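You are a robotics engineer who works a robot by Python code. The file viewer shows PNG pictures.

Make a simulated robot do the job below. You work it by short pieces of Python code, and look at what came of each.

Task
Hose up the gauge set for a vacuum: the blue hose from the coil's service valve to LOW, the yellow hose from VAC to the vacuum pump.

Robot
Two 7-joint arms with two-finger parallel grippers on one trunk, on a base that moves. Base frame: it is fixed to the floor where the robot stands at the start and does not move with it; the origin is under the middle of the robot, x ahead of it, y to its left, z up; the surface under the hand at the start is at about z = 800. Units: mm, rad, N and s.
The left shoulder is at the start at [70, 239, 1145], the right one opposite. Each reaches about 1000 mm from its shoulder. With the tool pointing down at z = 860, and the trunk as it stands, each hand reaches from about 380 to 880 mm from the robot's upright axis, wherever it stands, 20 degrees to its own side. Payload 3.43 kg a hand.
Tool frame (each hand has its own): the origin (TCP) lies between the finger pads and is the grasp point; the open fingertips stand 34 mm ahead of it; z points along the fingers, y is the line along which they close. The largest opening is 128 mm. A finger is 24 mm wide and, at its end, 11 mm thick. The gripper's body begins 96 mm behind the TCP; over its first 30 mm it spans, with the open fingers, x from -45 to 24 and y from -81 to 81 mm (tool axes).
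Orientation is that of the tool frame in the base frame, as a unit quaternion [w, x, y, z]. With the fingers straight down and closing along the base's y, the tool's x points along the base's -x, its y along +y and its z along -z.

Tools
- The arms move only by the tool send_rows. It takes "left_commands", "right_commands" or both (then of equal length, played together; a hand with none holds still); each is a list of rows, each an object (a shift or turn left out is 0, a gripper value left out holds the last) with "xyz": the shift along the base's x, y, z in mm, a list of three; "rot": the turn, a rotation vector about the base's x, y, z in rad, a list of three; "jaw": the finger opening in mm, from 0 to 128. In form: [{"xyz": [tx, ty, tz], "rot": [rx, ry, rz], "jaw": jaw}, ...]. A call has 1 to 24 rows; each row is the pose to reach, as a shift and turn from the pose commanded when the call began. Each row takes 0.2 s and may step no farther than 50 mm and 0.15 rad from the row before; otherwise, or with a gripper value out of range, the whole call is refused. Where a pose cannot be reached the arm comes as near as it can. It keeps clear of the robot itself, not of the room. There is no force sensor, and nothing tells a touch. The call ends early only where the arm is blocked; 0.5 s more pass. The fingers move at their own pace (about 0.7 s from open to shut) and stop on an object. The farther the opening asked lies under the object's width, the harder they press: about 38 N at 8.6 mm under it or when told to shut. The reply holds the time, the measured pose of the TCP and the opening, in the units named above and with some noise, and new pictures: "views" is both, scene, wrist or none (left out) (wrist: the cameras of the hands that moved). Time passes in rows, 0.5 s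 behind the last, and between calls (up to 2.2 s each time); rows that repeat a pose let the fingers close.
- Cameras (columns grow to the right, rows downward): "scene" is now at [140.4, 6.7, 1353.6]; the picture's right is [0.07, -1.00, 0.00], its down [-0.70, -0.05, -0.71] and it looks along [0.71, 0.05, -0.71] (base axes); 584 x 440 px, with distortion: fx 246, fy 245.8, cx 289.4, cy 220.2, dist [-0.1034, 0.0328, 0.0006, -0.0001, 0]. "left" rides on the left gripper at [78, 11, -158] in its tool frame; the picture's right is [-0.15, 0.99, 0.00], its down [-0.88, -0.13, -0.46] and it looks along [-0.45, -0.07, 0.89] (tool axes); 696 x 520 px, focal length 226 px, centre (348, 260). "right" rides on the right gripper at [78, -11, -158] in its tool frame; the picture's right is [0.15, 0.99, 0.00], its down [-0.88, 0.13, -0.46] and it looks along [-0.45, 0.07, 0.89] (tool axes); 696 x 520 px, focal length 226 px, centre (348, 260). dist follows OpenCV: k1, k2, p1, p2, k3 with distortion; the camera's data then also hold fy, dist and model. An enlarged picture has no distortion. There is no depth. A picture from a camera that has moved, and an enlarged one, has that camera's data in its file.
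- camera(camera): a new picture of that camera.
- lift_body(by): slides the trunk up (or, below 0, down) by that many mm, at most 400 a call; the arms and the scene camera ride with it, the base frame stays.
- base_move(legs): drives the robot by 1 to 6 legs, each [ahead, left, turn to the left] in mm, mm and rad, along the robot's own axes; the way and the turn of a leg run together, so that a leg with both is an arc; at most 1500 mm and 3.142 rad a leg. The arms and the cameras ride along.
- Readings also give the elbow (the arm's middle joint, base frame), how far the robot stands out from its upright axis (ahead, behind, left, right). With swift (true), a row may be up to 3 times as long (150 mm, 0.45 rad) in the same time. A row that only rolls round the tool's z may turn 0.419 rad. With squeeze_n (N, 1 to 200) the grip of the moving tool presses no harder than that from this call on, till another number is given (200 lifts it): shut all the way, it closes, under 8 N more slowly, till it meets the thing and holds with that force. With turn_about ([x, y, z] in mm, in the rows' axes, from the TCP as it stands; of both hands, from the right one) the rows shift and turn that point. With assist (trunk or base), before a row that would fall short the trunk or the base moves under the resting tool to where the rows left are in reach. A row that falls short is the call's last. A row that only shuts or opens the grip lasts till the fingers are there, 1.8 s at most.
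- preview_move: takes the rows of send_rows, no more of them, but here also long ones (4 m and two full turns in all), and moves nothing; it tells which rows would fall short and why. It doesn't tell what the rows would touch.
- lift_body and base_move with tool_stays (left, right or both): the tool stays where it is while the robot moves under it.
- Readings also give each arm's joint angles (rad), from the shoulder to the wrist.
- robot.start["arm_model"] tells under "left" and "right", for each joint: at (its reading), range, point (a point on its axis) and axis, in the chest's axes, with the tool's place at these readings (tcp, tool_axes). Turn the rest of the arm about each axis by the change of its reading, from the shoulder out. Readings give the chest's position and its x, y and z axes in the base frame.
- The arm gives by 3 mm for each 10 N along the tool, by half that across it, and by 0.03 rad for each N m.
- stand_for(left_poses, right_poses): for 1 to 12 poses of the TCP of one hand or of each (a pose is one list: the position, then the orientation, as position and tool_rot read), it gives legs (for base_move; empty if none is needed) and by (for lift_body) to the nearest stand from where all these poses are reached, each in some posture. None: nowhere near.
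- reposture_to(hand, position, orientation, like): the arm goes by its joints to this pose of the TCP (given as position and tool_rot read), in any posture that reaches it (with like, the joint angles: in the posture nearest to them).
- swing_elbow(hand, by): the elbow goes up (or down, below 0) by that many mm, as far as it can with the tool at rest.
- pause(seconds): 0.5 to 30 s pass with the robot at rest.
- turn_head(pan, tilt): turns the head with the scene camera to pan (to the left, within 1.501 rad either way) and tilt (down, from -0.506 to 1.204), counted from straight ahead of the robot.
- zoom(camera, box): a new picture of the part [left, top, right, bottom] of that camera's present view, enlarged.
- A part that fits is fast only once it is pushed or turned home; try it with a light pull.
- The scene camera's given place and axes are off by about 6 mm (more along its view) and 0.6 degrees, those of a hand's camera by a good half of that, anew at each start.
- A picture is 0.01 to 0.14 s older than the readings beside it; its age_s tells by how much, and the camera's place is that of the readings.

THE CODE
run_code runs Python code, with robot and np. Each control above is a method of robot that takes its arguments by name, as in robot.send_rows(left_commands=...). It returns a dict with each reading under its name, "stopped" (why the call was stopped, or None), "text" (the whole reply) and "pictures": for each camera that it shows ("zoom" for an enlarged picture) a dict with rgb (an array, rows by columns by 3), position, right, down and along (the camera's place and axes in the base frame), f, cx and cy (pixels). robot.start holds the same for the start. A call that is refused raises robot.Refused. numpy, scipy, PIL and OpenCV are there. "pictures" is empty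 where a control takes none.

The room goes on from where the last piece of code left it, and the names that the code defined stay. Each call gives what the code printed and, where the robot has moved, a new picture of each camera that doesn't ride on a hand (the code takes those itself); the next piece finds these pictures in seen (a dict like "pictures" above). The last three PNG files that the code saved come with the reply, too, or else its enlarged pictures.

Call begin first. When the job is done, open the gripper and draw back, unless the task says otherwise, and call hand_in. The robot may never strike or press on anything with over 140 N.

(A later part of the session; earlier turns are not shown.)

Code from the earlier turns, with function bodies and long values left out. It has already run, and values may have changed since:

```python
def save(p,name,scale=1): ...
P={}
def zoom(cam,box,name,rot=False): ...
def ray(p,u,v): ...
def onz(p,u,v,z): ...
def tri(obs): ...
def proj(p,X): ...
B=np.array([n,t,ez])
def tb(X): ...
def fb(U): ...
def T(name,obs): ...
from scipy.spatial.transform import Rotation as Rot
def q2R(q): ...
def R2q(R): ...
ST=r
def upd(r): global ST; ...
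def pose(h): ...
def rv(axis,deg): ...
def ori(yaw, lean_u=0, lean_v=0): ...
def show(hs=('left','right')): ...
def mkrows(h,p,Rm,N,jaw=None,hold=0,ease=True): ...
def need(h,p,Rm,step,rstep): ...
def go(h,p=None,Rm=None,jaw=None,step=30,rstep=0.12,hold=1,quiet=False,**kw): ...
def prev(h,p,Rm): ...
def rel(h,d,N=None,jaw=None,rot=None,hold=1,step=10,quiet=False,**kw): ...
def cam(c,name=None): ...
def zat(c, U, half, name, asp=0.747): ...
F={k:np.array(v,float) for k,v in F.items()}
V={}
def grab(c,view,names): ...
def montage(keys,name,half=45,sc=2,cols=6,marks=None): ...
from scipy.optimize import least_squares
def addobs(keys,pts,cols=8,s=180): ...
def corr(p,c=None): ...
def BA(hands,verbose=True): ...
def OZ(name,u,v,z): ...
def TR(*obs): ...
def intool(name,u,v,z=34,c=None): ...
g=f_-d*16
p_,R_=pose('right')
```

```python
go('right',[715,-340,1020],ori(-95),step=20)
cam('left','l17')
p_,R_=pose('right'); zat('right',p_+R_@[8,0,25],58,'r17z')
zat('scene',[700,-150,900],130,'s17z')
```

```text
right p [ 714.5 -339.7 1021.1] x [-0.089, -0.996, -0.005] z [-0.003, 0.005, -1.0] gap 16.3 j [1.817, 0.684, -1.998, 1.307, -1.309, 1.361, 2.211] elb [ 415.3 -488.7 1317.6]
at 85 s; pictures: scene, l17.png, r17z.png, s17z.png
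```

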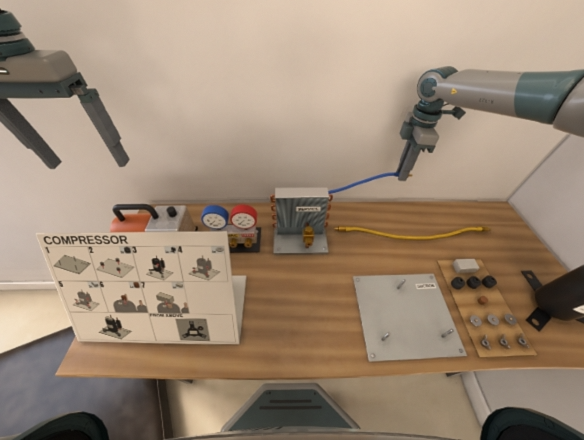

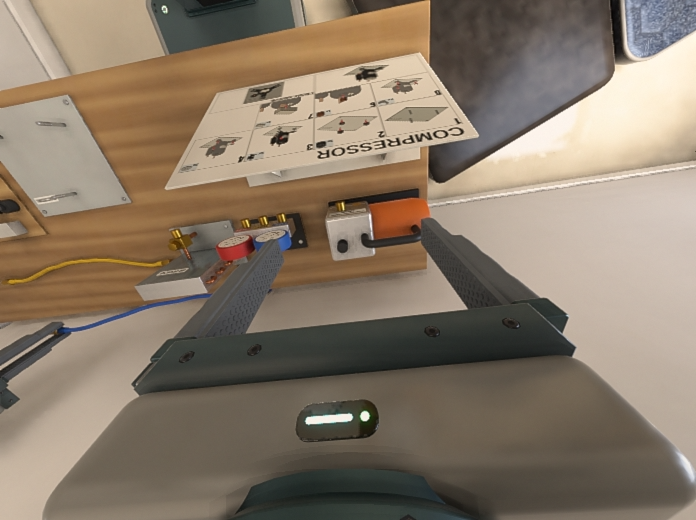

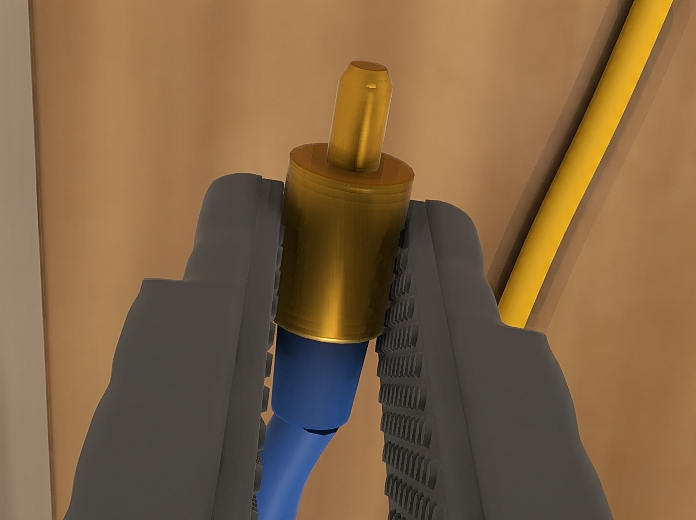

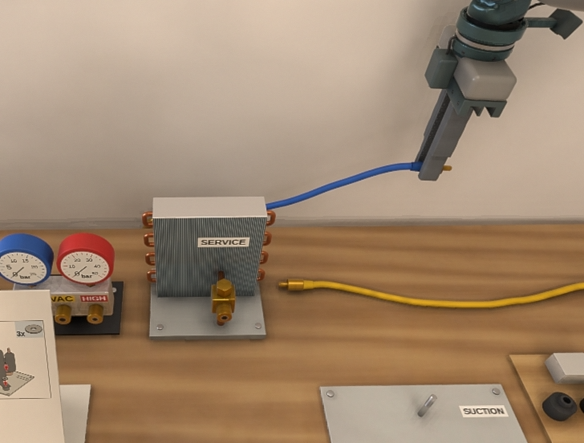

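```python
prev('right',[700,-420,1200],ori(-92))
go('right',[705,-420,1200],ori(-92),step=20)
cam('left','l18')
p_,R_=pose('right'); zat('right',p_+R_@[8,0,25],58,'r18z')
cam('right','r18')
```

```text
every row is in reach
right p [ 706.  -421.2 1197.3] x [-0.038, -0.999, 0.006] z [-0.001, -0.006, -1.0] gap 16.3 j [2.035, 0.735, -1.93, 1.131, -1.255, 1.681, 1.957] elb [ 377.1 -504.7 1392.9]
at 88 s; pictures: scene, l18.png, r18z.png, r18.png
```

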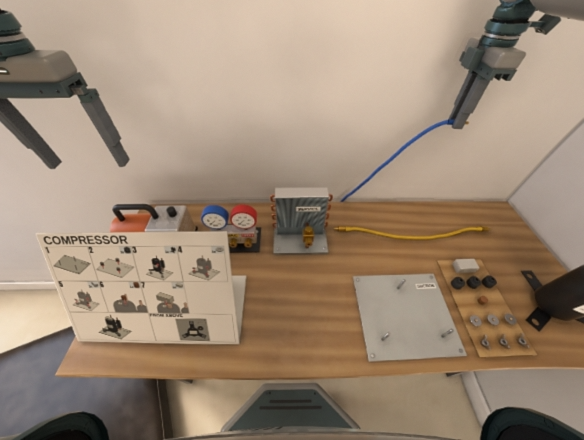

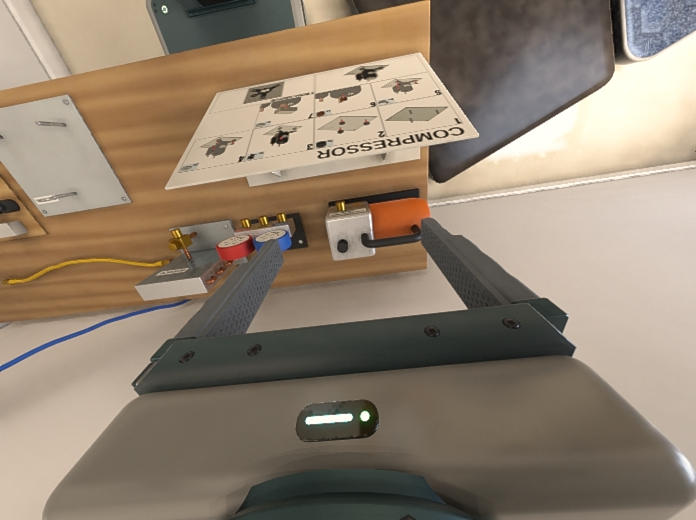

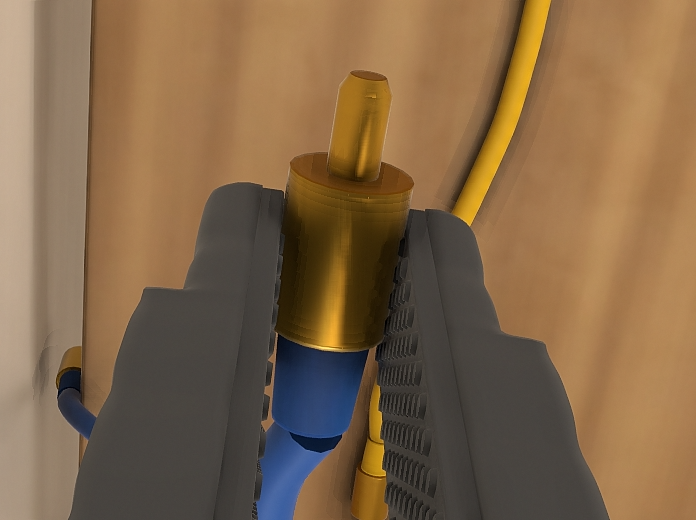

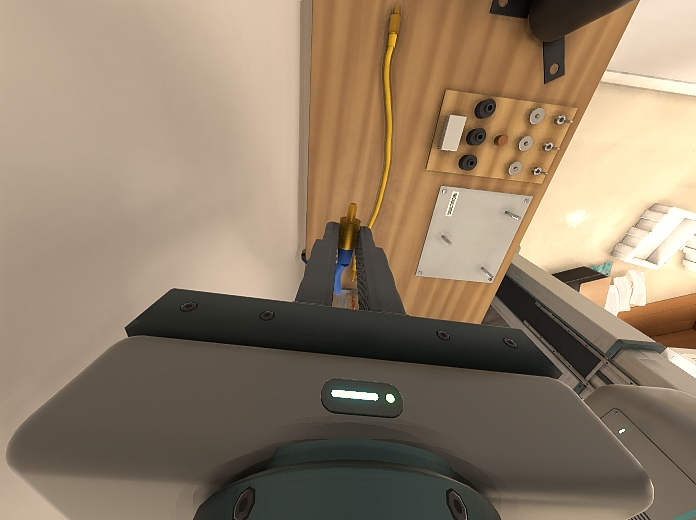

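```python
prev('right',[700,-370,1210],ori(-128))
go('right',[700,-370,1210],ori(-128),step=10,rstep=0.07)
cam('right','r19')
zat('left',[805,-200,800],70,'l19z')
zat('scene',[805,-220,850],70,'s19z')
```

```text
every row is in reach
right p [ 700.  -370.2 1211.1] x [-0.611, -0.792, -0.003] z [0.004, 0.001, -1.0] gap 16.3 j [2.094, 0.686, -1.988, 1.206, -1.176, 1.644, 2.676] elb [ 377.  -486.1 1411.1]
at 91 s; pictures: scene, r19.png, l19z.png, s19z.png
```

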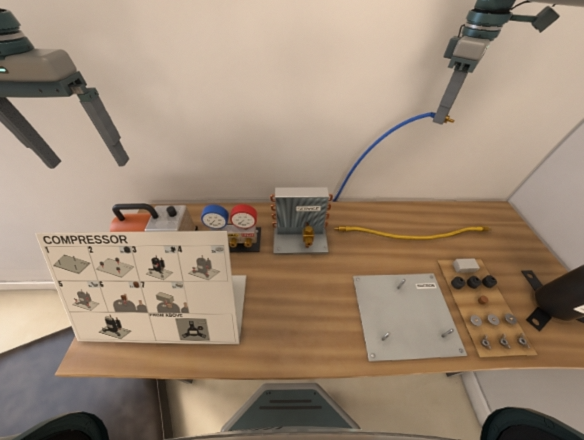

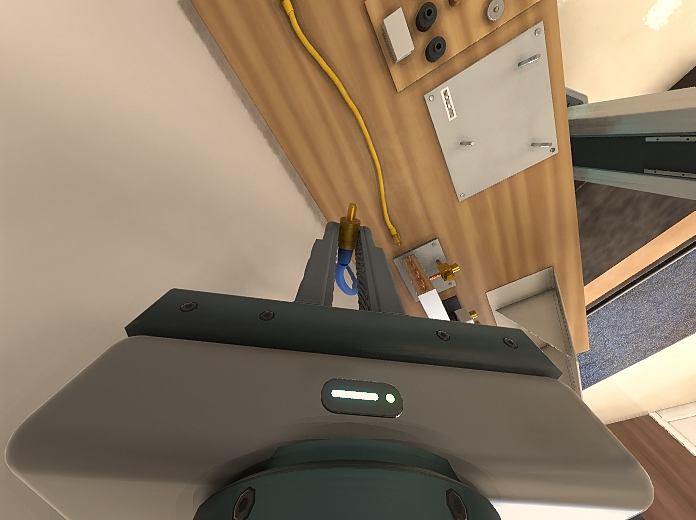

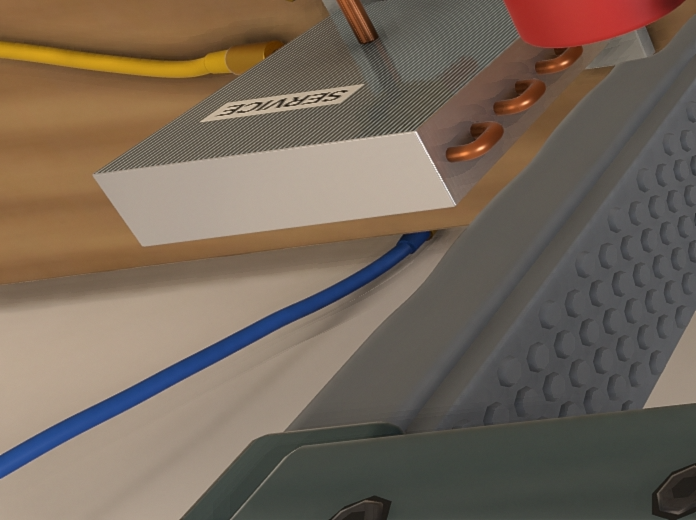

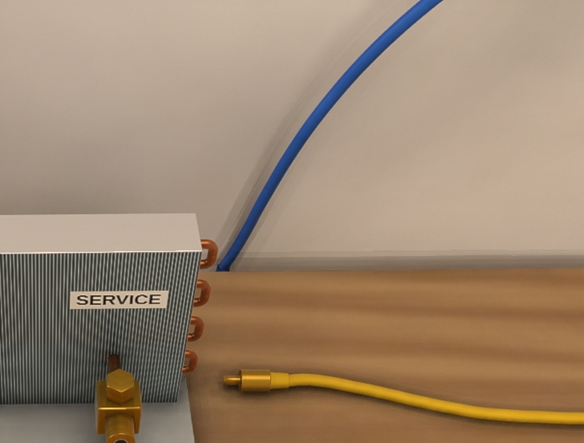

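```python
rel('right',[0,0,90],step=7)
zat('left',[805,-200,850],70,'l20z')
zat('scene',[805,-220,900],90,'s20z')
p_,R_=pose('right'); zat('right',p_+R_@[8,0,25],58,'r20z')
```

```text
right p [ 699.4 -370.8 1303. ] x [-0.611, -0.792, -0.004] z [0.003, 0.003, -1.0] gap 16.3 j [2.175, 0.606, -1.951, 1.016, -1.145, 1.806, 2.592] elb [ 377.  -457.7 1447.3]
at 94 s; pictures: scene, l20z.png, s20z.png, r20z.png
```

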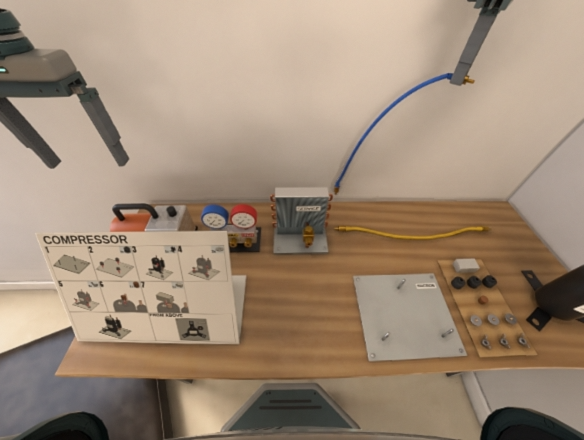

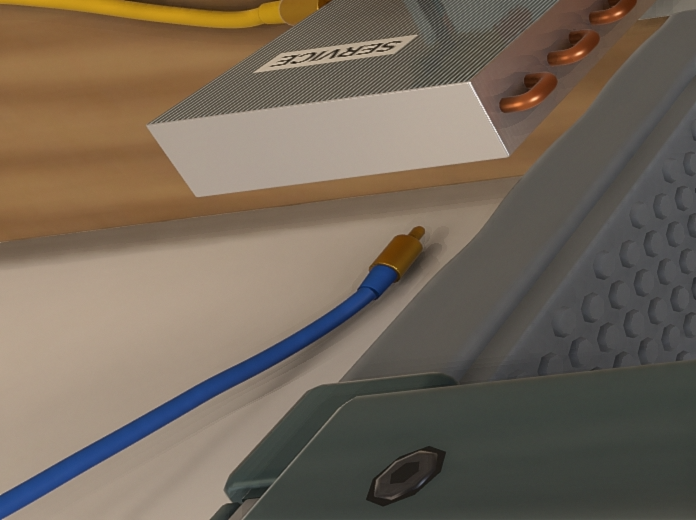

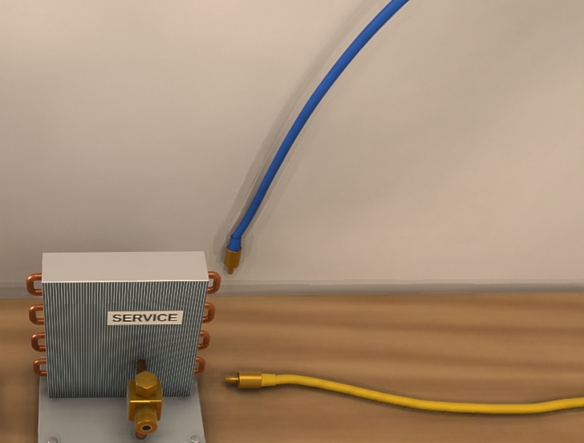

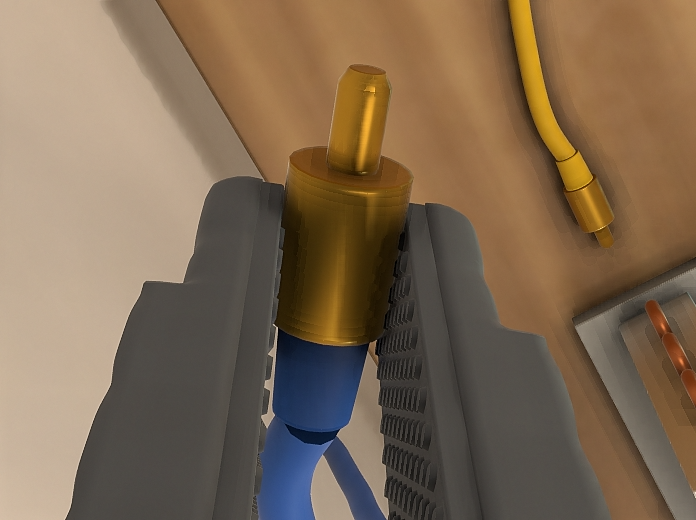

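```python
prev('right',[640,-430,1350],ori(-105))
go('right',[640,-430,1350],ori(-105),step=12,rstep=0.06)
go('right',[490,-430,1350],ori(-90),step=12,rstep=0.06)
upd(robot.pause(seconds=2))
cam('left','l21')
P['s21']=cam('scene')
```

```text
every row is in reach
right p [ 640.  -428.9 1350.1] x [-0.258, -0.966, 0.007] z [-0.003, -0.006, -1.0] gap 16.3 j [2.309, 0.728, -1.988, 1.11, -1.138, 1.901, 2.169] elb [ 328.7 -501.9 1469.8]
right p [ 489.9 -429.5 1347.3] x [-0.002, -1.0, -0.003] z [-0.002, 0.003, -1.0] gap 16.3 j [2.56, 1.011, -2.021, 1.658, -1.033, 1.932, 2.201] elb [ 218.8 -587.9 1451.6]
at 103 s; pictures: scene, l21.png
```

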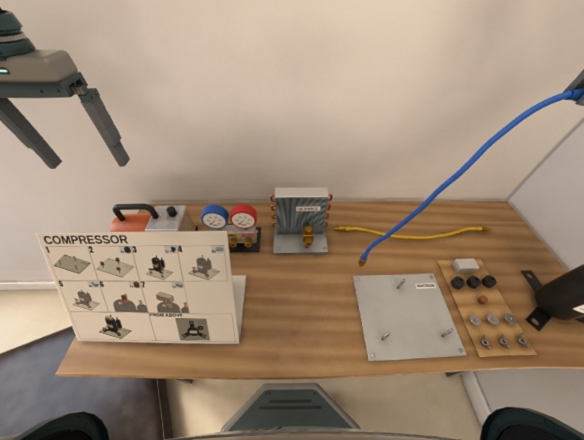

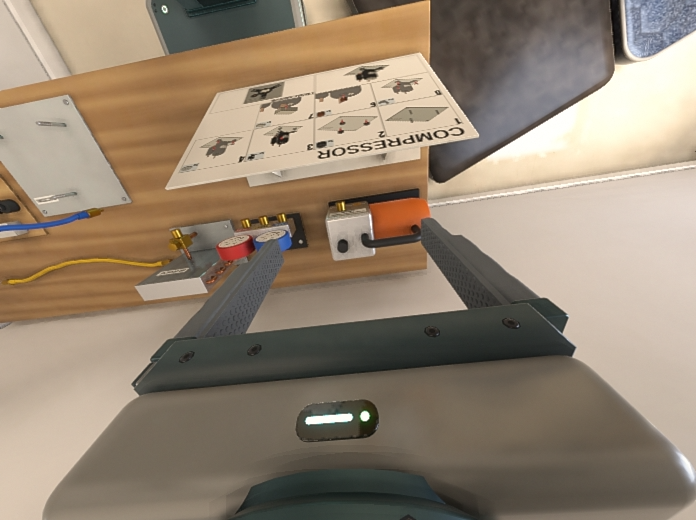

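```python
tip,e=TR(('s21',360,266),('l21',103,212)); print(tip,e)
p_,R_=pose('right'); off=tip-p_; print(off)
tgt=np.array([460,-40,830])-off; print(tgt)
prev('right',tgt,ori(-90))
go('right',[tgt[0],tgt[1],1345],ori(-90),step=12)
go('right',tgt,ori(-90),step=12)
upd(robot.pause(seconds=2))
cam('left','l22')
P['s22']=cam('scene')
```

```text
[ 482.8 -196.6  866.3] [2.1 2.1]
[  -6.8  233.1 -481.1]
[ 466.8 -273.1 1311.1]
every row is in reach
right p [ 466.7 -273.9 1347.3] x [0.005, -1.0, -0.005] z [0.006, 0.005, -1.0] gap 16.3 j [2.564, 0.808, -1.974, 1.852, -0.855, 1.733, 2.527] elb [ 254.3 -525.9 1506.6]
right p [ 467.3 -271.1 1311.6] x [-0.002, -1.0, 0.002] z [-0.003, -0.002, -1.0] gap 16.3 j [2.524, 0.827, -1.99, 1.922, -0.892, 1.677, 2.564] elb [ 261.7 -537.6 1494.3]
at 110 s; pictures: scene, l22.png
```

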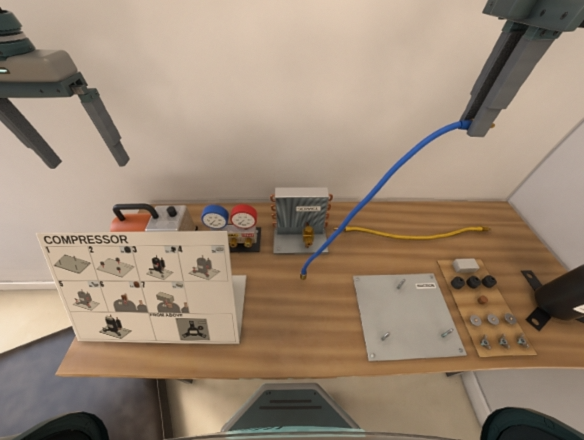

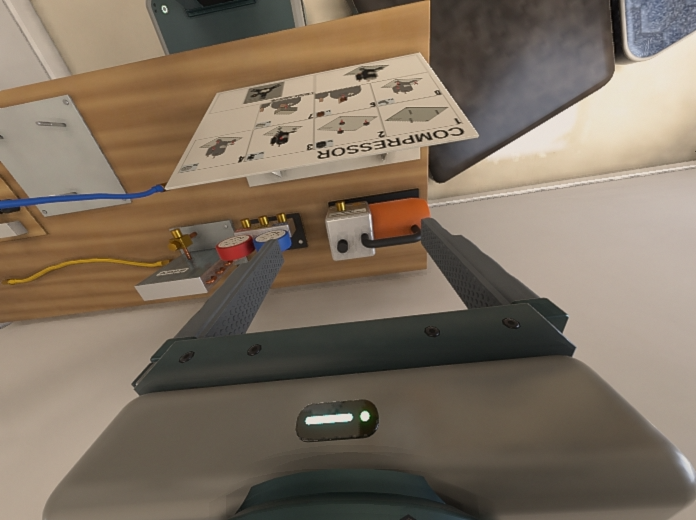

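```python
def path(h,pts,Rs=None,step=15,hold=1,jaw=None,quiet=False):
    p0,R0=pose(h); rows=[]; pp=p0; Rp=R0
    for i,p in enumerate(pts):
        p=np.array(p,float); Rn=Rp if Rs is None else Rs[i]
        dr=Rot.from_matrix(Rn@Rp.T).as_rotvec()
        N=max(1,int(np.ceil(np.linalg.norm(p-pp)/step)),int(np.ceil(np.linalg.norm(dr)/0.08)))
        for k in range(1,N+1): rows.append((pp+(p-pp)*k/N,Rot.from_rotvec(dr*k/N).as_matrix()@Rp))
        pp=p;Rp=Rn
    rows+=[rows[-1]]*hold
    while rows:
        ch,rows=rows[:24],rows[24:]
        cmd=[{'xyz':fb(p-p0).tolist(),'rot':fb(Rot.from_matrix(Rm@R0.T).as_rotvec()).tolist(),**({'jaw':jaw} if jaw is not None else {})} for p,Rm in ch]
        r=upd(robot.send_rows(**{h+'_commands':cmd}))
        if r['stopped']: print('STOPPED',r['stopped']); show([h]); raise RuntimeError(r['stopped'])
        p0,R0=ch[-1]
    if not quiet: show([h])
pts=[[467+ (62-a)*0.9,-35-525*np.cos(np.radians(a)),810+525*np.sin(np.radians(a))] for a in (61,55,48,40,32,25)]
print(np.array(pts))
path('right',pts,step=15)
upd(robot.pause(seconds=1))
zat('scene',[460,-80,820],70,'s23z')
cam('right','r23')
```

```text
[[ 467.9 -289.5 1269.2]
 [ 473.3 -336.1 1240.1]
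 [ 479.6 -386.3 1200.2]
 [ 486.8 -437.2 1147.5]
 [ 494.  -480.2 1088.2]
 [ 500.3 -510.8 1031.9]]
right p [ 501.6 -511.9 1029.2] x [-0.002, -1.0, 0.004] z [-0.002, -0.004, -1.0] gap 16.3 j [2.079, 1.326, -2.128, 1.887, -1.48, 1.477, 2.093] elb [ 191.1 -649.1 1295.8]
at 118 s; pictures: scene, s23z.png, r23.png
```

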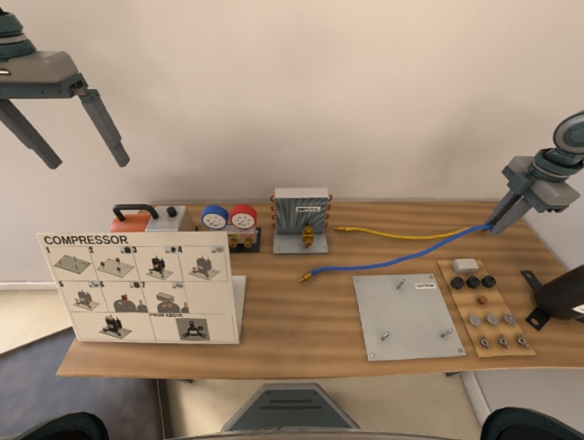

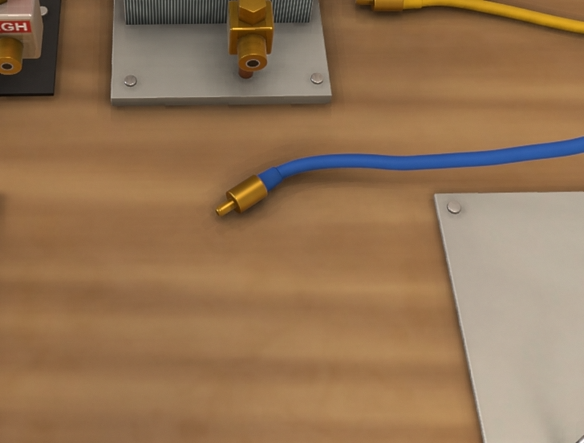

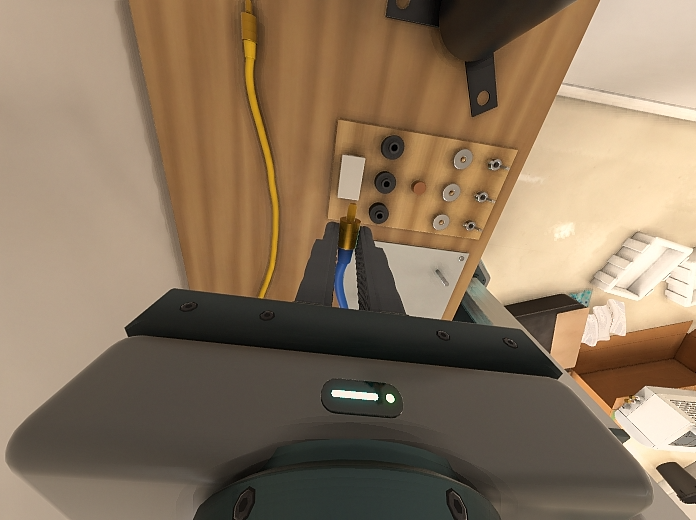

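```python
go('right',[535,-530,930],ori(-88),step=15)
k0=len(V)
go('left',[500,0,1200],ori(180),quiet=True)
go('left',[490,-50,1020],ori(180),jaw=128,hold=2); grab('left','a',['cL','cR','sp','valve','HIGH','VAC','LOW','pump','mR'])
cam('left','l24')
go('left',[470,-60,980],ori(135),hold=2); grab('left','b',['cL','cR','sp','valve','HIGH','VAC','LOW'])
go('left',[470,-60,1000],ori(90),hold=2); grab('left','c',['cL','cR','sp','valve','mR'])
cam('left','l25')
keysL=list(V.keys())[k0:]
montage(keysL,'m.png',cols=8)
```

```text
right p [ 534.7 -530.3  930.9] x [0.039, -0.999, -0.002] z [-0.004, 0.002, -1.0] gap 16.3 j [1.866, 1.25, -2.155, 1.728, -1.522, 1.255, 1.974] elb [ 227.5 -639.6 1271.6]
left p [ 500.   119.9 1206.1] x [-1.0, 0.002, 0.0] z [0.0, 0.0, -1.0] gap 127.7 j [-1.155, 2.559, 1.609, 1.967, 1.993, -1.677, 1.414] elb [ 413.7  447.9 1395.8]
left p [ 499.7  120.7 1205.1] x [-1.0, 0.004, -0.005] z [0.005, -0.007, -1.0] gap 127.7 j [-1.089, 2.555, 1.522, 1.972, 2.018, -1.607, 1.384] elb [ 402.1  449.9 1417.5]
left p [ 499.9  118.7 1203.8] x [-1.0, 0.022, -0.003] z [0.003, -0.007, -1.0] gap 127.7 j [-1.127, 2.559, 1.564, 1.972, 2.0, -1.637, 1.386] elb [ 415.6  446.9 1400.9]
at 126 s; pictures: scene, l24.png, l25.png, m.png
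```

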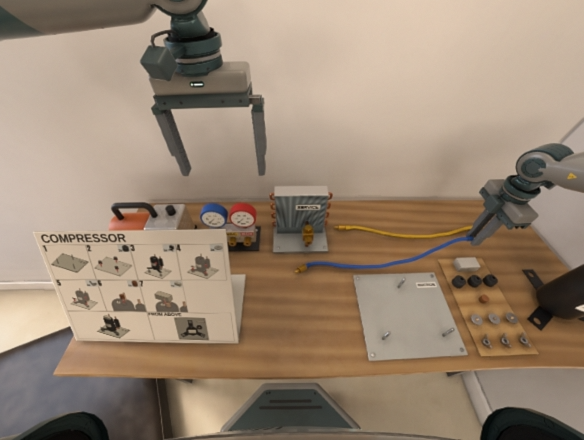

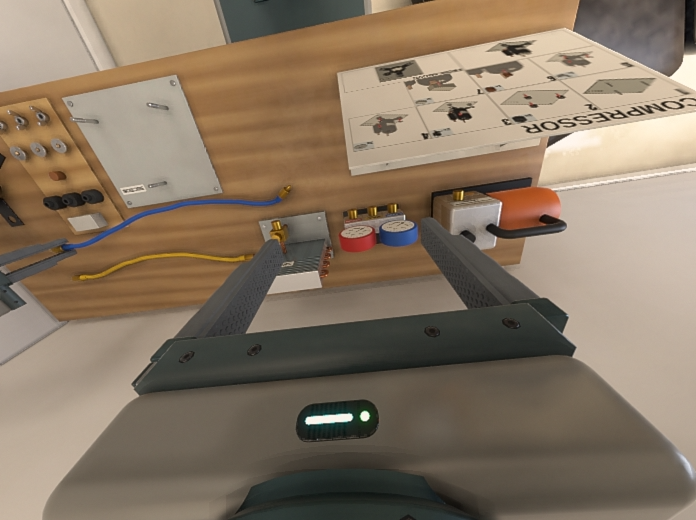

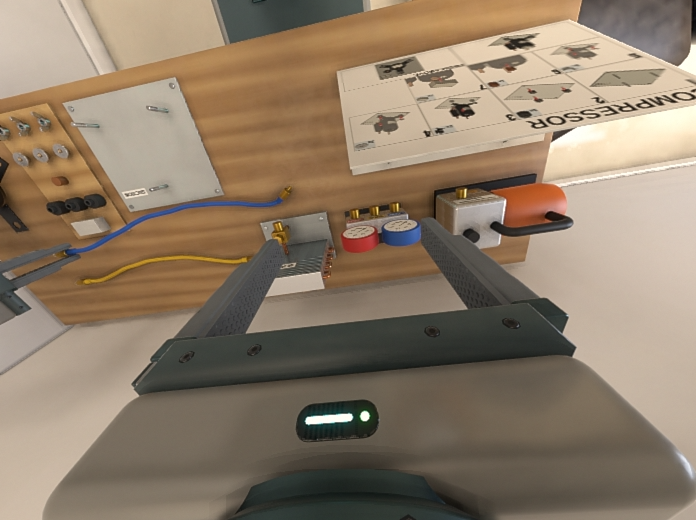

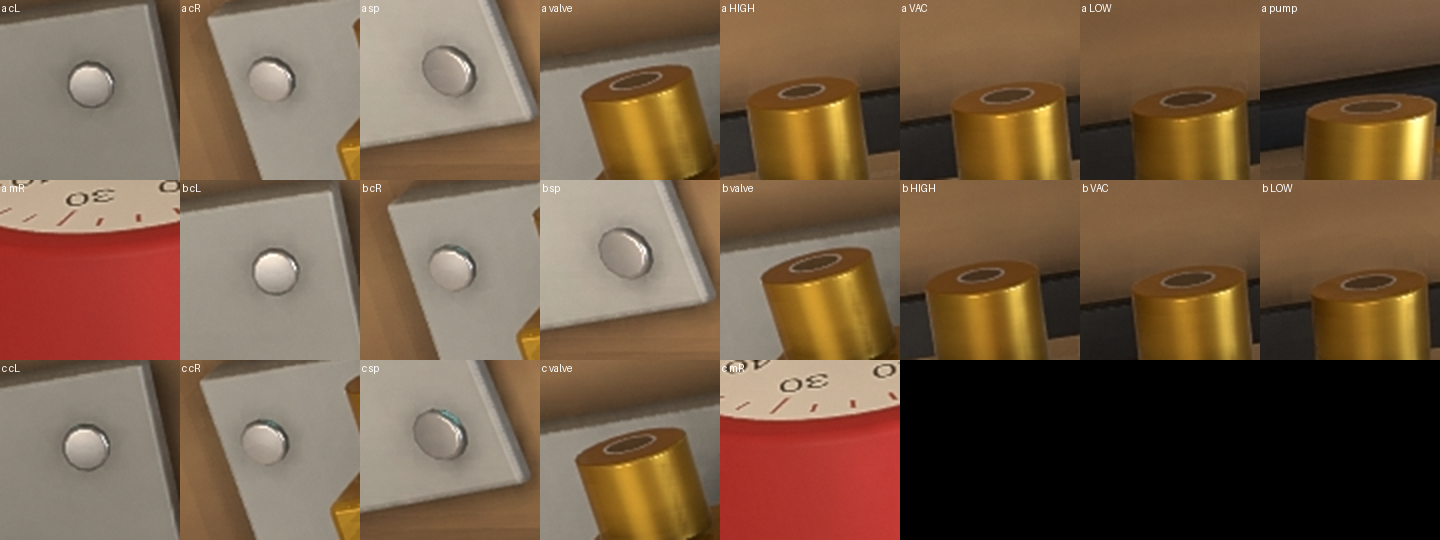

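```python
print(ST['text'])
for k in keysL: pass
addobs(keysL,[(91,84),(271,79),(449,71),(636,80),(801,91),(1007,96),(1189,99),(1371,107)])
AM=robot.start['arm_model']
def FK(h,q,chest=None):
    m=AM[h]; Rm=np.eye(3); tt=np.zeros(3); pts=[]
    for i in range(7):
        a=np.array(m['axis'][i]);a/=np.linalg.norm(a); p=np.array(m['point'][i])
        pts.append(Rm@p+tt)
        Ri=Rot.from_rotvec(a*(q[i]-m['at'][i])).as_matrix()
        tt=Rm@(p-Ri@p)+tt; Rm=Rm@Ri
    tcp=Rm@np.array(m['tcp'])+tt; Rt=Rm@np.array(m['tool_axes']).T
    C=np.array(ST['chest axes']).T; c=np.array(ST['chest position']) if chest is None else chest
    return tb(C@tcp+c),B@C@Rt,np.array([tb(C@p+c) for p in pts])
for h in ('left','right'):
    p,Rm,pts=FK(h,ST[h+'_joint angles']); print(p,pose(h)[0],pts[3],tb(ST[h+'_elbow']),np.abs(Rm-pose(h)[1]).max())
def IK(h,p,Rm,q0,w=2.0,chest=None):
    rg=np.array(AM[h]['range']); q0=np.clip(q0,rg[:,0]+.06,rg[:,1]-.06)
    def f(q):
        a,b,_=FK(h,q,chest); return np.r_[a-p,300*Rot.from_matrix(b@Rm.T).as_rotvec(),w*(q-q0)]
    s=least_squares(f,q0,bounds=(rg[:,0]+.05,rg[:,1]-.05)); a,b,pts=FK(h,s.x,chest)
    return s.x,np.linalg.norm(s.fun[:6]),pts
np.set_printoptions(precision=2)
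for q0 in ([1.9,0.55,-1.6,2.0,2.0,-1.6,1.0],[1.9,0.55,1.6,2.0,1.5,1.5,1.0],[1.9,0.55,-1.6,2.0,-1.2,1.6,-1.5]):
  print(q0)
  for p,Rm in (([500,120,1205],ori(180)),([460,-50,835],ori(120)),([540,207,895],ori(0)),([530,350,895],ori(0))):
    q,e,pts=IK('left',np.array(p,float),Rm,np.array(q0)); print('  ',q,round(e,2),pts[3],pts[5])
np.set_printoptions(precision=1)
```

```text
clock: 125.6
left_position: [440.1, 265.1, 1203.8]
left_tool_rot: [0.002, -0.143, 0.99, -0.003]
left_finger_gap: 127.7
left_joint angles: [-1.127, 2.559, 1.564, 1.972, 2.0, -1.637, 1.386]
left_elbow: [260.1, 552.1, 1400.9]
left hand out of reach, approached as far as the arm can: row 1 (row 1: joint 1, 2 at its end (1 is at the shoulder); short by 17.0 mm and 0.087 rad)
right_position: [671.2, -343.2, 931.1]
right_tool_rot: [0.0, 0.819, -0.574, -0.002]
right_finger_gap: 16.3
right_joint angles: [1.868, 1.253, -2.155, 1.733, -1.524, 1.257, 1.976]
right_elbow: [411.1, -540.2, 1270.4]
left joints allow a turn about the tool's z of: [4.363, -1.571]
trunk travel left (down, up): [-723.0, 217.0]
robot x, y, heading: [1.2, 1.1, 0.305]
stands out: [602.0, 299.0, 512.0, 716.0]
chest position: [4.9, 0.0, 1241.5]
chest axes: [[0.9535, 0.3015, -0.0037], [-0.3015, 0.9535, 0.0014], [0.004, -0.0002, 1.0]]
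head pan, tilt: [0.0, 0.848]
[ 496.5  117.9 1205. ] [ 499.9  118.7 1203.8] [ 411.3  444.  1403.9] [ 415.6  446.9 1400.9] 0.004173186026806873
[ 531.  -531.3  932.5] [ 535.1 -531.   931.1] [ 226.8 -641.  1270. ] [ 227.4 -639.6 1270.4] 0.0038691207887129905
[1.9, 0.55, -1.6, 2.0, 2.0, -1.6, 1.0]
   [ 2.04  0.58 -1.62  1.96  2.02 -1.61  1.38] 0.01 [ 406.94  443.93 1412.63] [ 500.07  120.07 1441.01]
   [ 1.45  0.15 -1.91  1.87  1.34 -1.27  0.73] 0.01 [ 494.99  268.52 1179.14] [ 460.09  -50.   1071.02]
   [ 1.62  0.73 -1.96  1.97  1.46 -1.23 -1.88] 0.06 [ 412.63  497.6  1248.03] [ 539.92  206.97 1131.01]
   [ 1.64  1.03 -1.98  1.96  1.47 -1.23 -2.19] 0.07 [ 319.    587.82 1246.29] [ 529.92  349.95 1131.01]
[1.9, 0.55, 1.6, 2.0, 1.5, 1.5, 1.0]
   [ 2.58 -0.35  2.52  1.82  0.82  1.37  2.33] 154.21 [ 312.68  106.   1572.77] [ 552.58  306.98 1444.66]
   [ 1.22 -0.35  2.52  0.08  0.73  1.62  2.39] 239.93 [ 446.42  106.72 1078.39] [745.09 -12.4  973.68]
   [2.   0.09 2.52 2.46 2.33 1.07 2.95] 314.22 [ 469.29  292.77 1394.02] [ 318.42  410.34 1115.14]
   [2.38 0.42 2.52 2.46 2.42 0.56 2.95] 225.44 [ 356.1   427.4  1501.45] [ 302.93  456.59 1168.76]
[1.9, 0.55, -1.6, 2.0, -1.2, 1.6, -1.5]
   [ 1.97  0.58 -1.52  1.96 -1.16  1.68 -1.73] 0.01 [ 417.61  443.93 1389.73] [ 500.04  119.98 1441.01]
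   [ 1.48  0.14 -1.94  1.87 -1.78  1.23 -2.4 ] 0.02 [ 496.74  264.39 1189.88] [ 460.01  -50.06 1071.02]
   [ 1.41  0.76 -1.67  1.97 -1.76  1.42  1.23] 0.06 [ 398.88  509.15 1186.9 ] [ 540.01  206.96 1131.01]
   [ 1.48  1.05 -1.76  1.96 -1.72  1.34  0.93] 0.06 [ 309.96  592.94 1214.1 ] [ 530.01  349.97 1131.01]
at 126 s; pictures: none, as the robot has not moved
```

```python
def check(r,h):
    tx=r['text']
    if r['stopped'] or 'out of reach' in tx or 'short by' in tx:
        print('PROBLEM',r['stopped'],[l for l in tx.split('\n') if 'reach' in l or 'short' in l or 'block' in l]); show([h]); raise RuntimeError('move fell short')
def go(h,p=None,Rm=None,jaw=None,step=30,rstep=0.12,hold=1,quiet=False,**kw):
    while True:
        N=need(h,p,Rm,step,rstep)
        rows=mkrows(h,p,Rm,N,jaw,hold)
        last=len(rows)<=24
        r=upd(robot.send_rows(**{h+'_commands':rows[:24]},**kw)); check(r,h)
        if last: break
    if not quiet: show([h])
    return r
def path(h,pts,Rs=None,step=15,hold=1,jaw=None,quiet=False):
    p0,R0=pose(h); rows=[]; pp=p0; Rp=R0
    for i,p in enumerate(pts):
        p=np.array(p,float); Rn=Rp if Rs is None else Rs[i]
        dr=Rot.from_matrix(Rn@Rp.T).as_rotvec()
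        N=max(1,int(np.ceil(np.linalg.norm(p-pp)/step)),int(np.ceil(np.linalg.norm(dr)/0.08)))
        for k in range(1,N+1): rows.append((pp+(p-pp)*k/N,Rot.from_rotvec(dr*k/N).as_matrix()@Rp))
        pp=p;Rp=Rn
    rows+=[rows[-1]]*hold
    while rows:
        ch,rows=rows[:24],rows[24:]
        cmd=[{'xyz':fb(p-p0).tolist(),'rot':fb(Rot.from_matrix(Rm@R0.T).as_rotvec()).tolist(),**({'jaw':jaw} if jaw is not None else {})} for p,Rm in ch]
        r=upd(robot.send_rows(**{h+'_commands':cmd})); check(r,h)
        p0,R0=ch[-1]
    if not quiet: show([h])
_rel=rel
def rel(h,*a,**k):
    r=_rel(h,*a,**k); check(r,h); return r
go('left',[420,560,1260],ori(180))
q,e,pts=IK('left',*pose('left'),np.array([1.9,1.2,-1.7,1.9,1.8,-1.5,0.3])); print(q.round(2).tolist(),e,pts[3])
try:
    r=upd(robot.reposture_to(hand='left',position=ST['left_position'],orientation=ST['left_tool_rot'],like=q.tolist())); print(r['text'][:400])
except robot.Refused as ex: print('refused',ex)
show()
```

```text
left p [ 418.   558.6 1256.7] x [-1.0, -0.004, -0.002] z [0.002, -0.0, -1.0] gap 127.7 j [-0.246, 1.794, 0.744, 1.796, 1.915, -1.979, 0.414] elb [ 125.9  653.  1349.6]
[2.91, 1.33, -2.44, 1.79, 1.92, -1.96, 0.4] 0.06934548593170026 [ 122.6  650.1 1354.9]
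clock: 139.0
left_position: [229.5, 659.7, 1256.4]
left_tool_rot: [0.001, -0.156, 0.988, 0.001]
left_finger_gap: 127.7
left_joint angles: [2.805, 1.372, -2.283, 1.805, 1.897, -2.009, 0.429]
left_elbow: [-76.3, 661.7, 1342.7]
right_position: [669.9, -342.4, 931.3]
right_tool_rot: [0.0, 0.818, -0.575, -0.001]
right_finger_gap: 16.3
right_joint angles: [1.847, 1.251, -2.138, 1.726, -1.529, 1.257, 1.9
left p [ 419.2  558.7 1256.4] x [-1.0, -0.004, -0.002] z [0.002, 0.002, -1.0] gap 127.7 j [2.805, 1.372, -2.283, 1.805, 1.897, -2.009, 0.429] elb [ 128.5  653.6 1342.7]
right p [ 534.1 -529.9  931.3] x [0.036, -0.999, -0.002] z [-0.001, 0.002, -1.0] gap 16.3 j [1.847, 1.251, -2.138, 1.726, -1.529, 1.257, 1.974] elb [ 227.1 -637.7 1271.8]
at 139 s; pictures: scene
```

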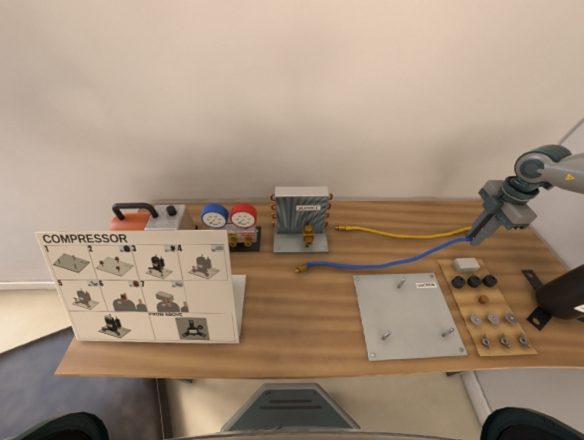

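```python
go('left',[480,400,1220],ori(180))
go('left',[500,-20,1190],ori(180))
for k in keysL[8:]: V.pop(k,None)
k0=len(V)
go('left',[490,-50,1040],ori(180),hold=2); grab('left','b',['cL','cR','sp','valve','HIGH','VAC','LOW','pump','mR'])
cam('left','l24')
```

```text
left p [ 477.6  400.6 1220.4] x [-1.0, -0.002, 0.002] z [-0.002, 0.0, -1.0] gap 127.7 j [2.468, 1.121, -2.101, 1.967, 2.014, -1.707, 0.782] elb [ 214.7  610.9 1396. ]
left p [ 499.6  -19.7 1189.8] x [-1.0, 0.002, 0.0] z [0.0, 0.0, -1.0] gap 127.7 j [2.262, 0.215, -1.927, 1.808, 2.206, -1.279, 1.374] elb [ 406.4  298.9 1505.9]
left p [ 490.9  -50.2 1041.8] x [-1.0, 0.002, 0.0] z [0.0, 0.0, -1.0] gap 127.7 j [2.087, 0.087, -2.072, 1.89, 1.984, -1.028, 1.553] elb [ 453.1  248.5 1441.2]
at 147 s; pictures: scene, l24.png
```

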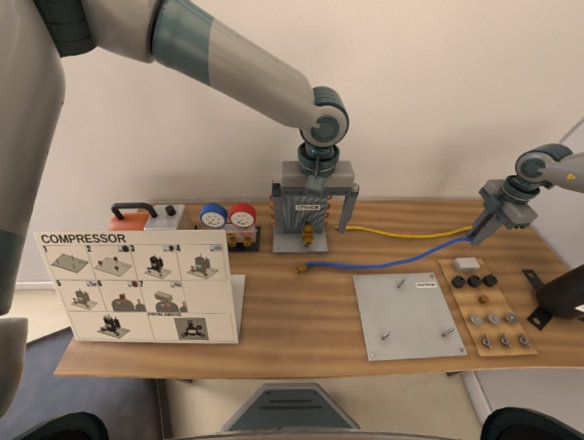

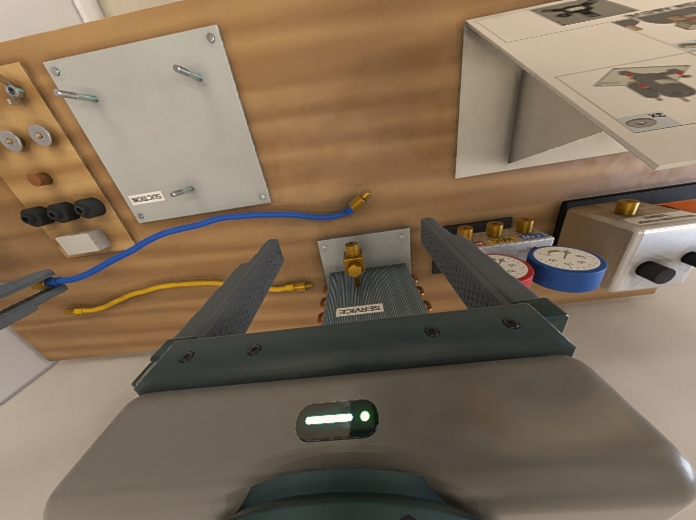

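```python
pl=OZ('l24',360,200,809); print(pl)
zat('left',pl,58,'l24z')
go('left',[500,-70,960],ori(180,30),hold=2); grab('left','c',['cL','cR','sp','valve','HIGH','VAC','LOW','pump'])
zat('left',pl,58,'l25z')
go('left',[480,-70,1000],ori(90,0),hold=2); grab('left','d',['cL','cR','sp','valve','mR'])
go('left',[470,-50,960],ori(125,0),hold=2); grab('left','e',['cL','cR','sp','valve','HIGH'])
zat('left',pl,58,'l26z')
keysL=list(V.keys())[k0:]
montage(keysL,'m.png',cols=8)
```

```text
[501.7 -30.9 809. ]
left p [499.7 -69.6 959.6] x [-0.865, -0.002, -0.502] z [0.502, -0.004, -0.865] gap 127.7 j [2.035, -0.145, -2.229, 2.117, 1.136, -1.065, 2.402] elb [ 454.3  150.3 1413.8]
left p [482.1 -71.5 998.7] x [-0.0, 1.0, 0.005] z [0.004, 0.005, -1.0] gap 127.7 j [2.012, 0.024, -2.084, 1.88, 1.897, -0.998, 0.075] elb [ 465.8  217.9 1410.3]
left p [470.2 -49.6 960.1] x [-0.573, 0.82, -0.003] z [0.0, -0.003, -1.0] gap 127.7 j [2.039, -0.002, -2.225, 1.95, 1.864, -0.829, 0.719] elb [ 462.6  211.7 1414.3]
at 154 s; pictures: scene, l25z.png, l26z.png, m.png
```

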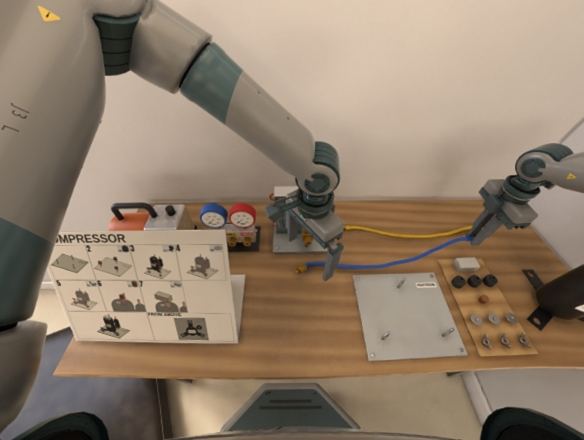

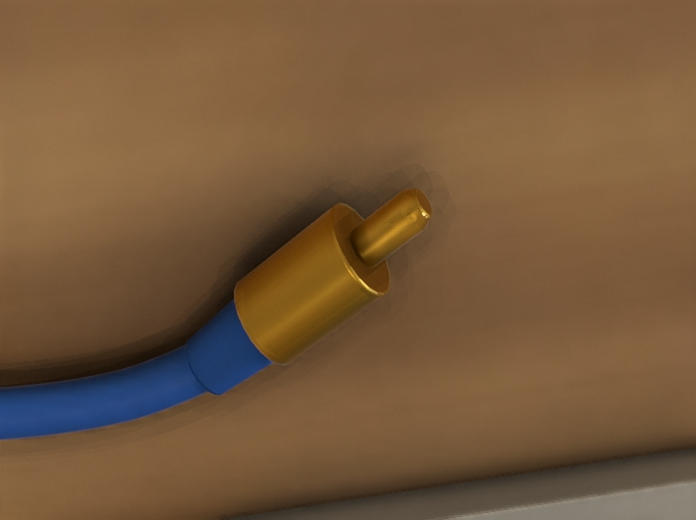

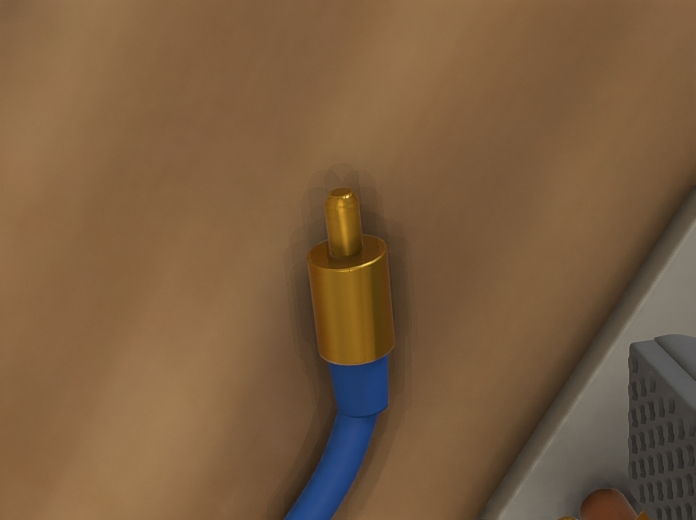

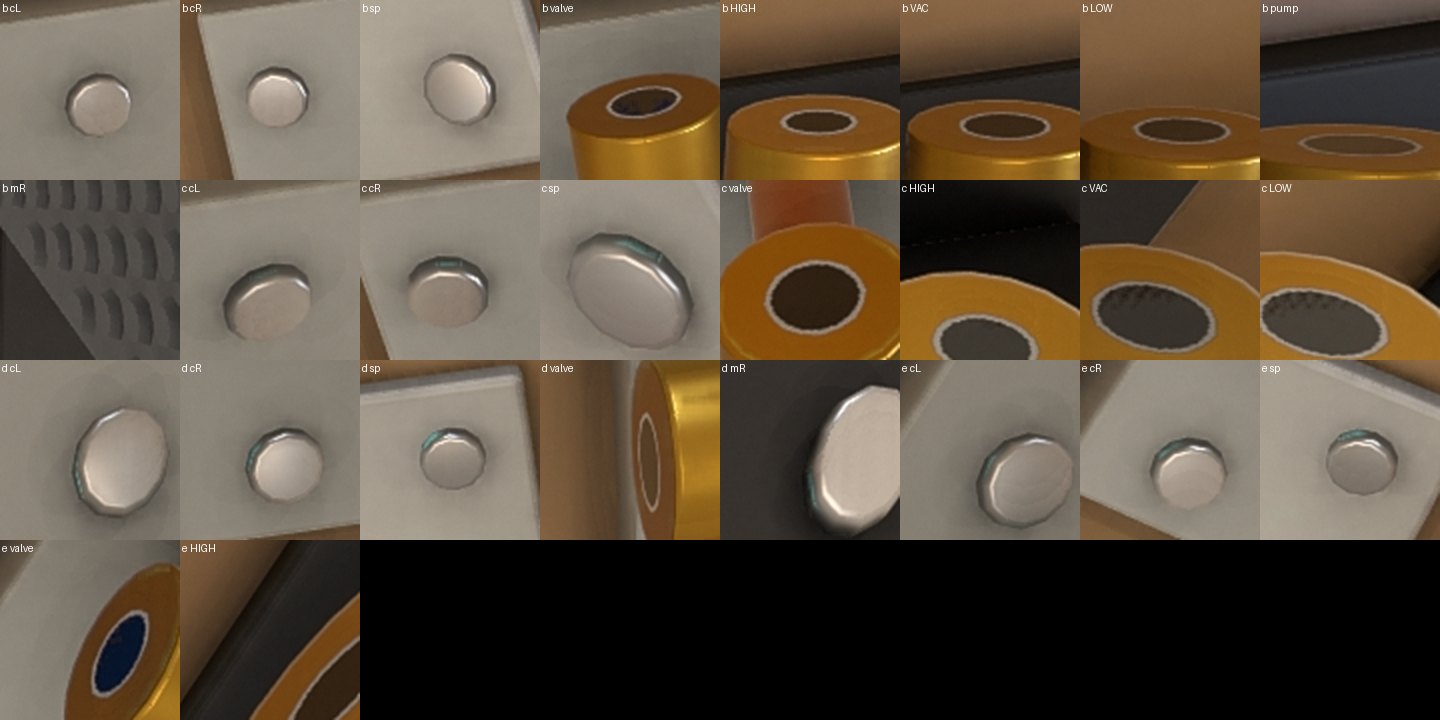

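```python
addobs(keysL,[(98,104),(277,97),(460,89),(644,102),(819,122),(1005,126),(1182,130),(1362,146),(267,303),(448,292),(630,291),(815,297),(985,343),(1153,317),(1325,324),(121,462),(284,465),(453,458),(650,462),(1025,480),(1188,474),(1362,462),(120,654)])
F['HIGH']=np.array([549.,118.5,870])
BA(['right','left'],verbose=False)
a=TR(('l25z',423,203),('l26z',341,192)); f_=TR(('l25z',361,249),('l26z',347,252)); b=TR(('l25z',260,325),('l26z',357,349)); print(a,f_,b)
d=a[0]-b[0]; print(np.degrees(np.arctan2(d[1],d[0])),np.degrees(np.arcsin(d[2]/np.linalg.norm(d))),np.linalg.norm(d))
print([intool('l24',u,v) for u,v in [(279,241),(283,259),(421,219),(420,245)]])
```

```text
right [-0.   2.5  0.8 -0.4  3.4  0.1] [0.5 1.  0.6 2.6 1.5 1.7]
left [ -1.   -7.   -0.5 -16.7  -0.9  -1.8] [0.5 1.  0.5 2.1 1.2 1.9]
HIGH [552.3 119.9 867.9] [0.5 0.4 0.9]
LOW [552.  207.9 868.6] [0.6 0.5 0.7]
VAC [552.3 163.7 868.3] [0.6 0.5 0.8]
cL [578.2  34.2 811.2] [0.4 0.3 0.9]
cR [ 578.3 -110.7  811.7] [0.4 0.3 0.9]
mR [652.7 109.2 804.6] [1.1 1.5 2.8]
pump [545.3 348.8 868.9] [0.8 0.7 0.9]
sp [ 472.  -197.7  804.3] [0.3 0.4 1.2]
sp2 [ 472.  -423.5  803.9] [0.7 1.4 1.6]
valve [553.1 -55.8 867.7] [0.4 0.3 1. ]
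rms mm 0.5761134668999386
(array([491.5, -17.9, 807.9]), array([0.4, 0.4])) (array([499.7, -29.1, 805.8]), array([0.2, 0.2])) (array([514.2, -49.1, 802. ]), array([0.3, 0.3]))
126.03308528818314 8.686704280004728 39.09036442719432
[array([ 11.7, -62.2,  34. ]), array([ -6.6, -63.8,  34. ]), array([13.7, 64.4, 34. ]), array([-11. ,  63.6,  34. ])]
at 154 s; pictures: none, as the robot has not moved
```

```python
f_=OZ('l26z',347,252,806); b=OZ('l26z',357,349,803); d=(f_-b); d[2]=0; d/=np.linalg.norm(d); yaw=np.degrees(np.arctan2(d[1],d[0])); g=f_-16*d; print(f_,b,yaw,g)
go('left',[g[0],g[1],885],ori(yaw),jaw=40,step=15,hold=3)
zat('left',g,58,'l27z')
zat('scene',g,49,'s27z')
```

```text
[499.5 -28.9 806. ] [513.8 -48.6 803. ] 126.00465786229478 [508.9 -41.9 806. ]
left p [507.9 -42.6 884.9] x [-0.589, 0.808, 0.002] z [-0.002, 0.001, -1.0] gap 40.5 j [1.826, 0.033, -2.229, 1.812, 1.702, -0.892, 0.707] elb [ 491.6  225.6 1329.9]
at 156 s; pictures: scene, l27z.png, s27z.png
```

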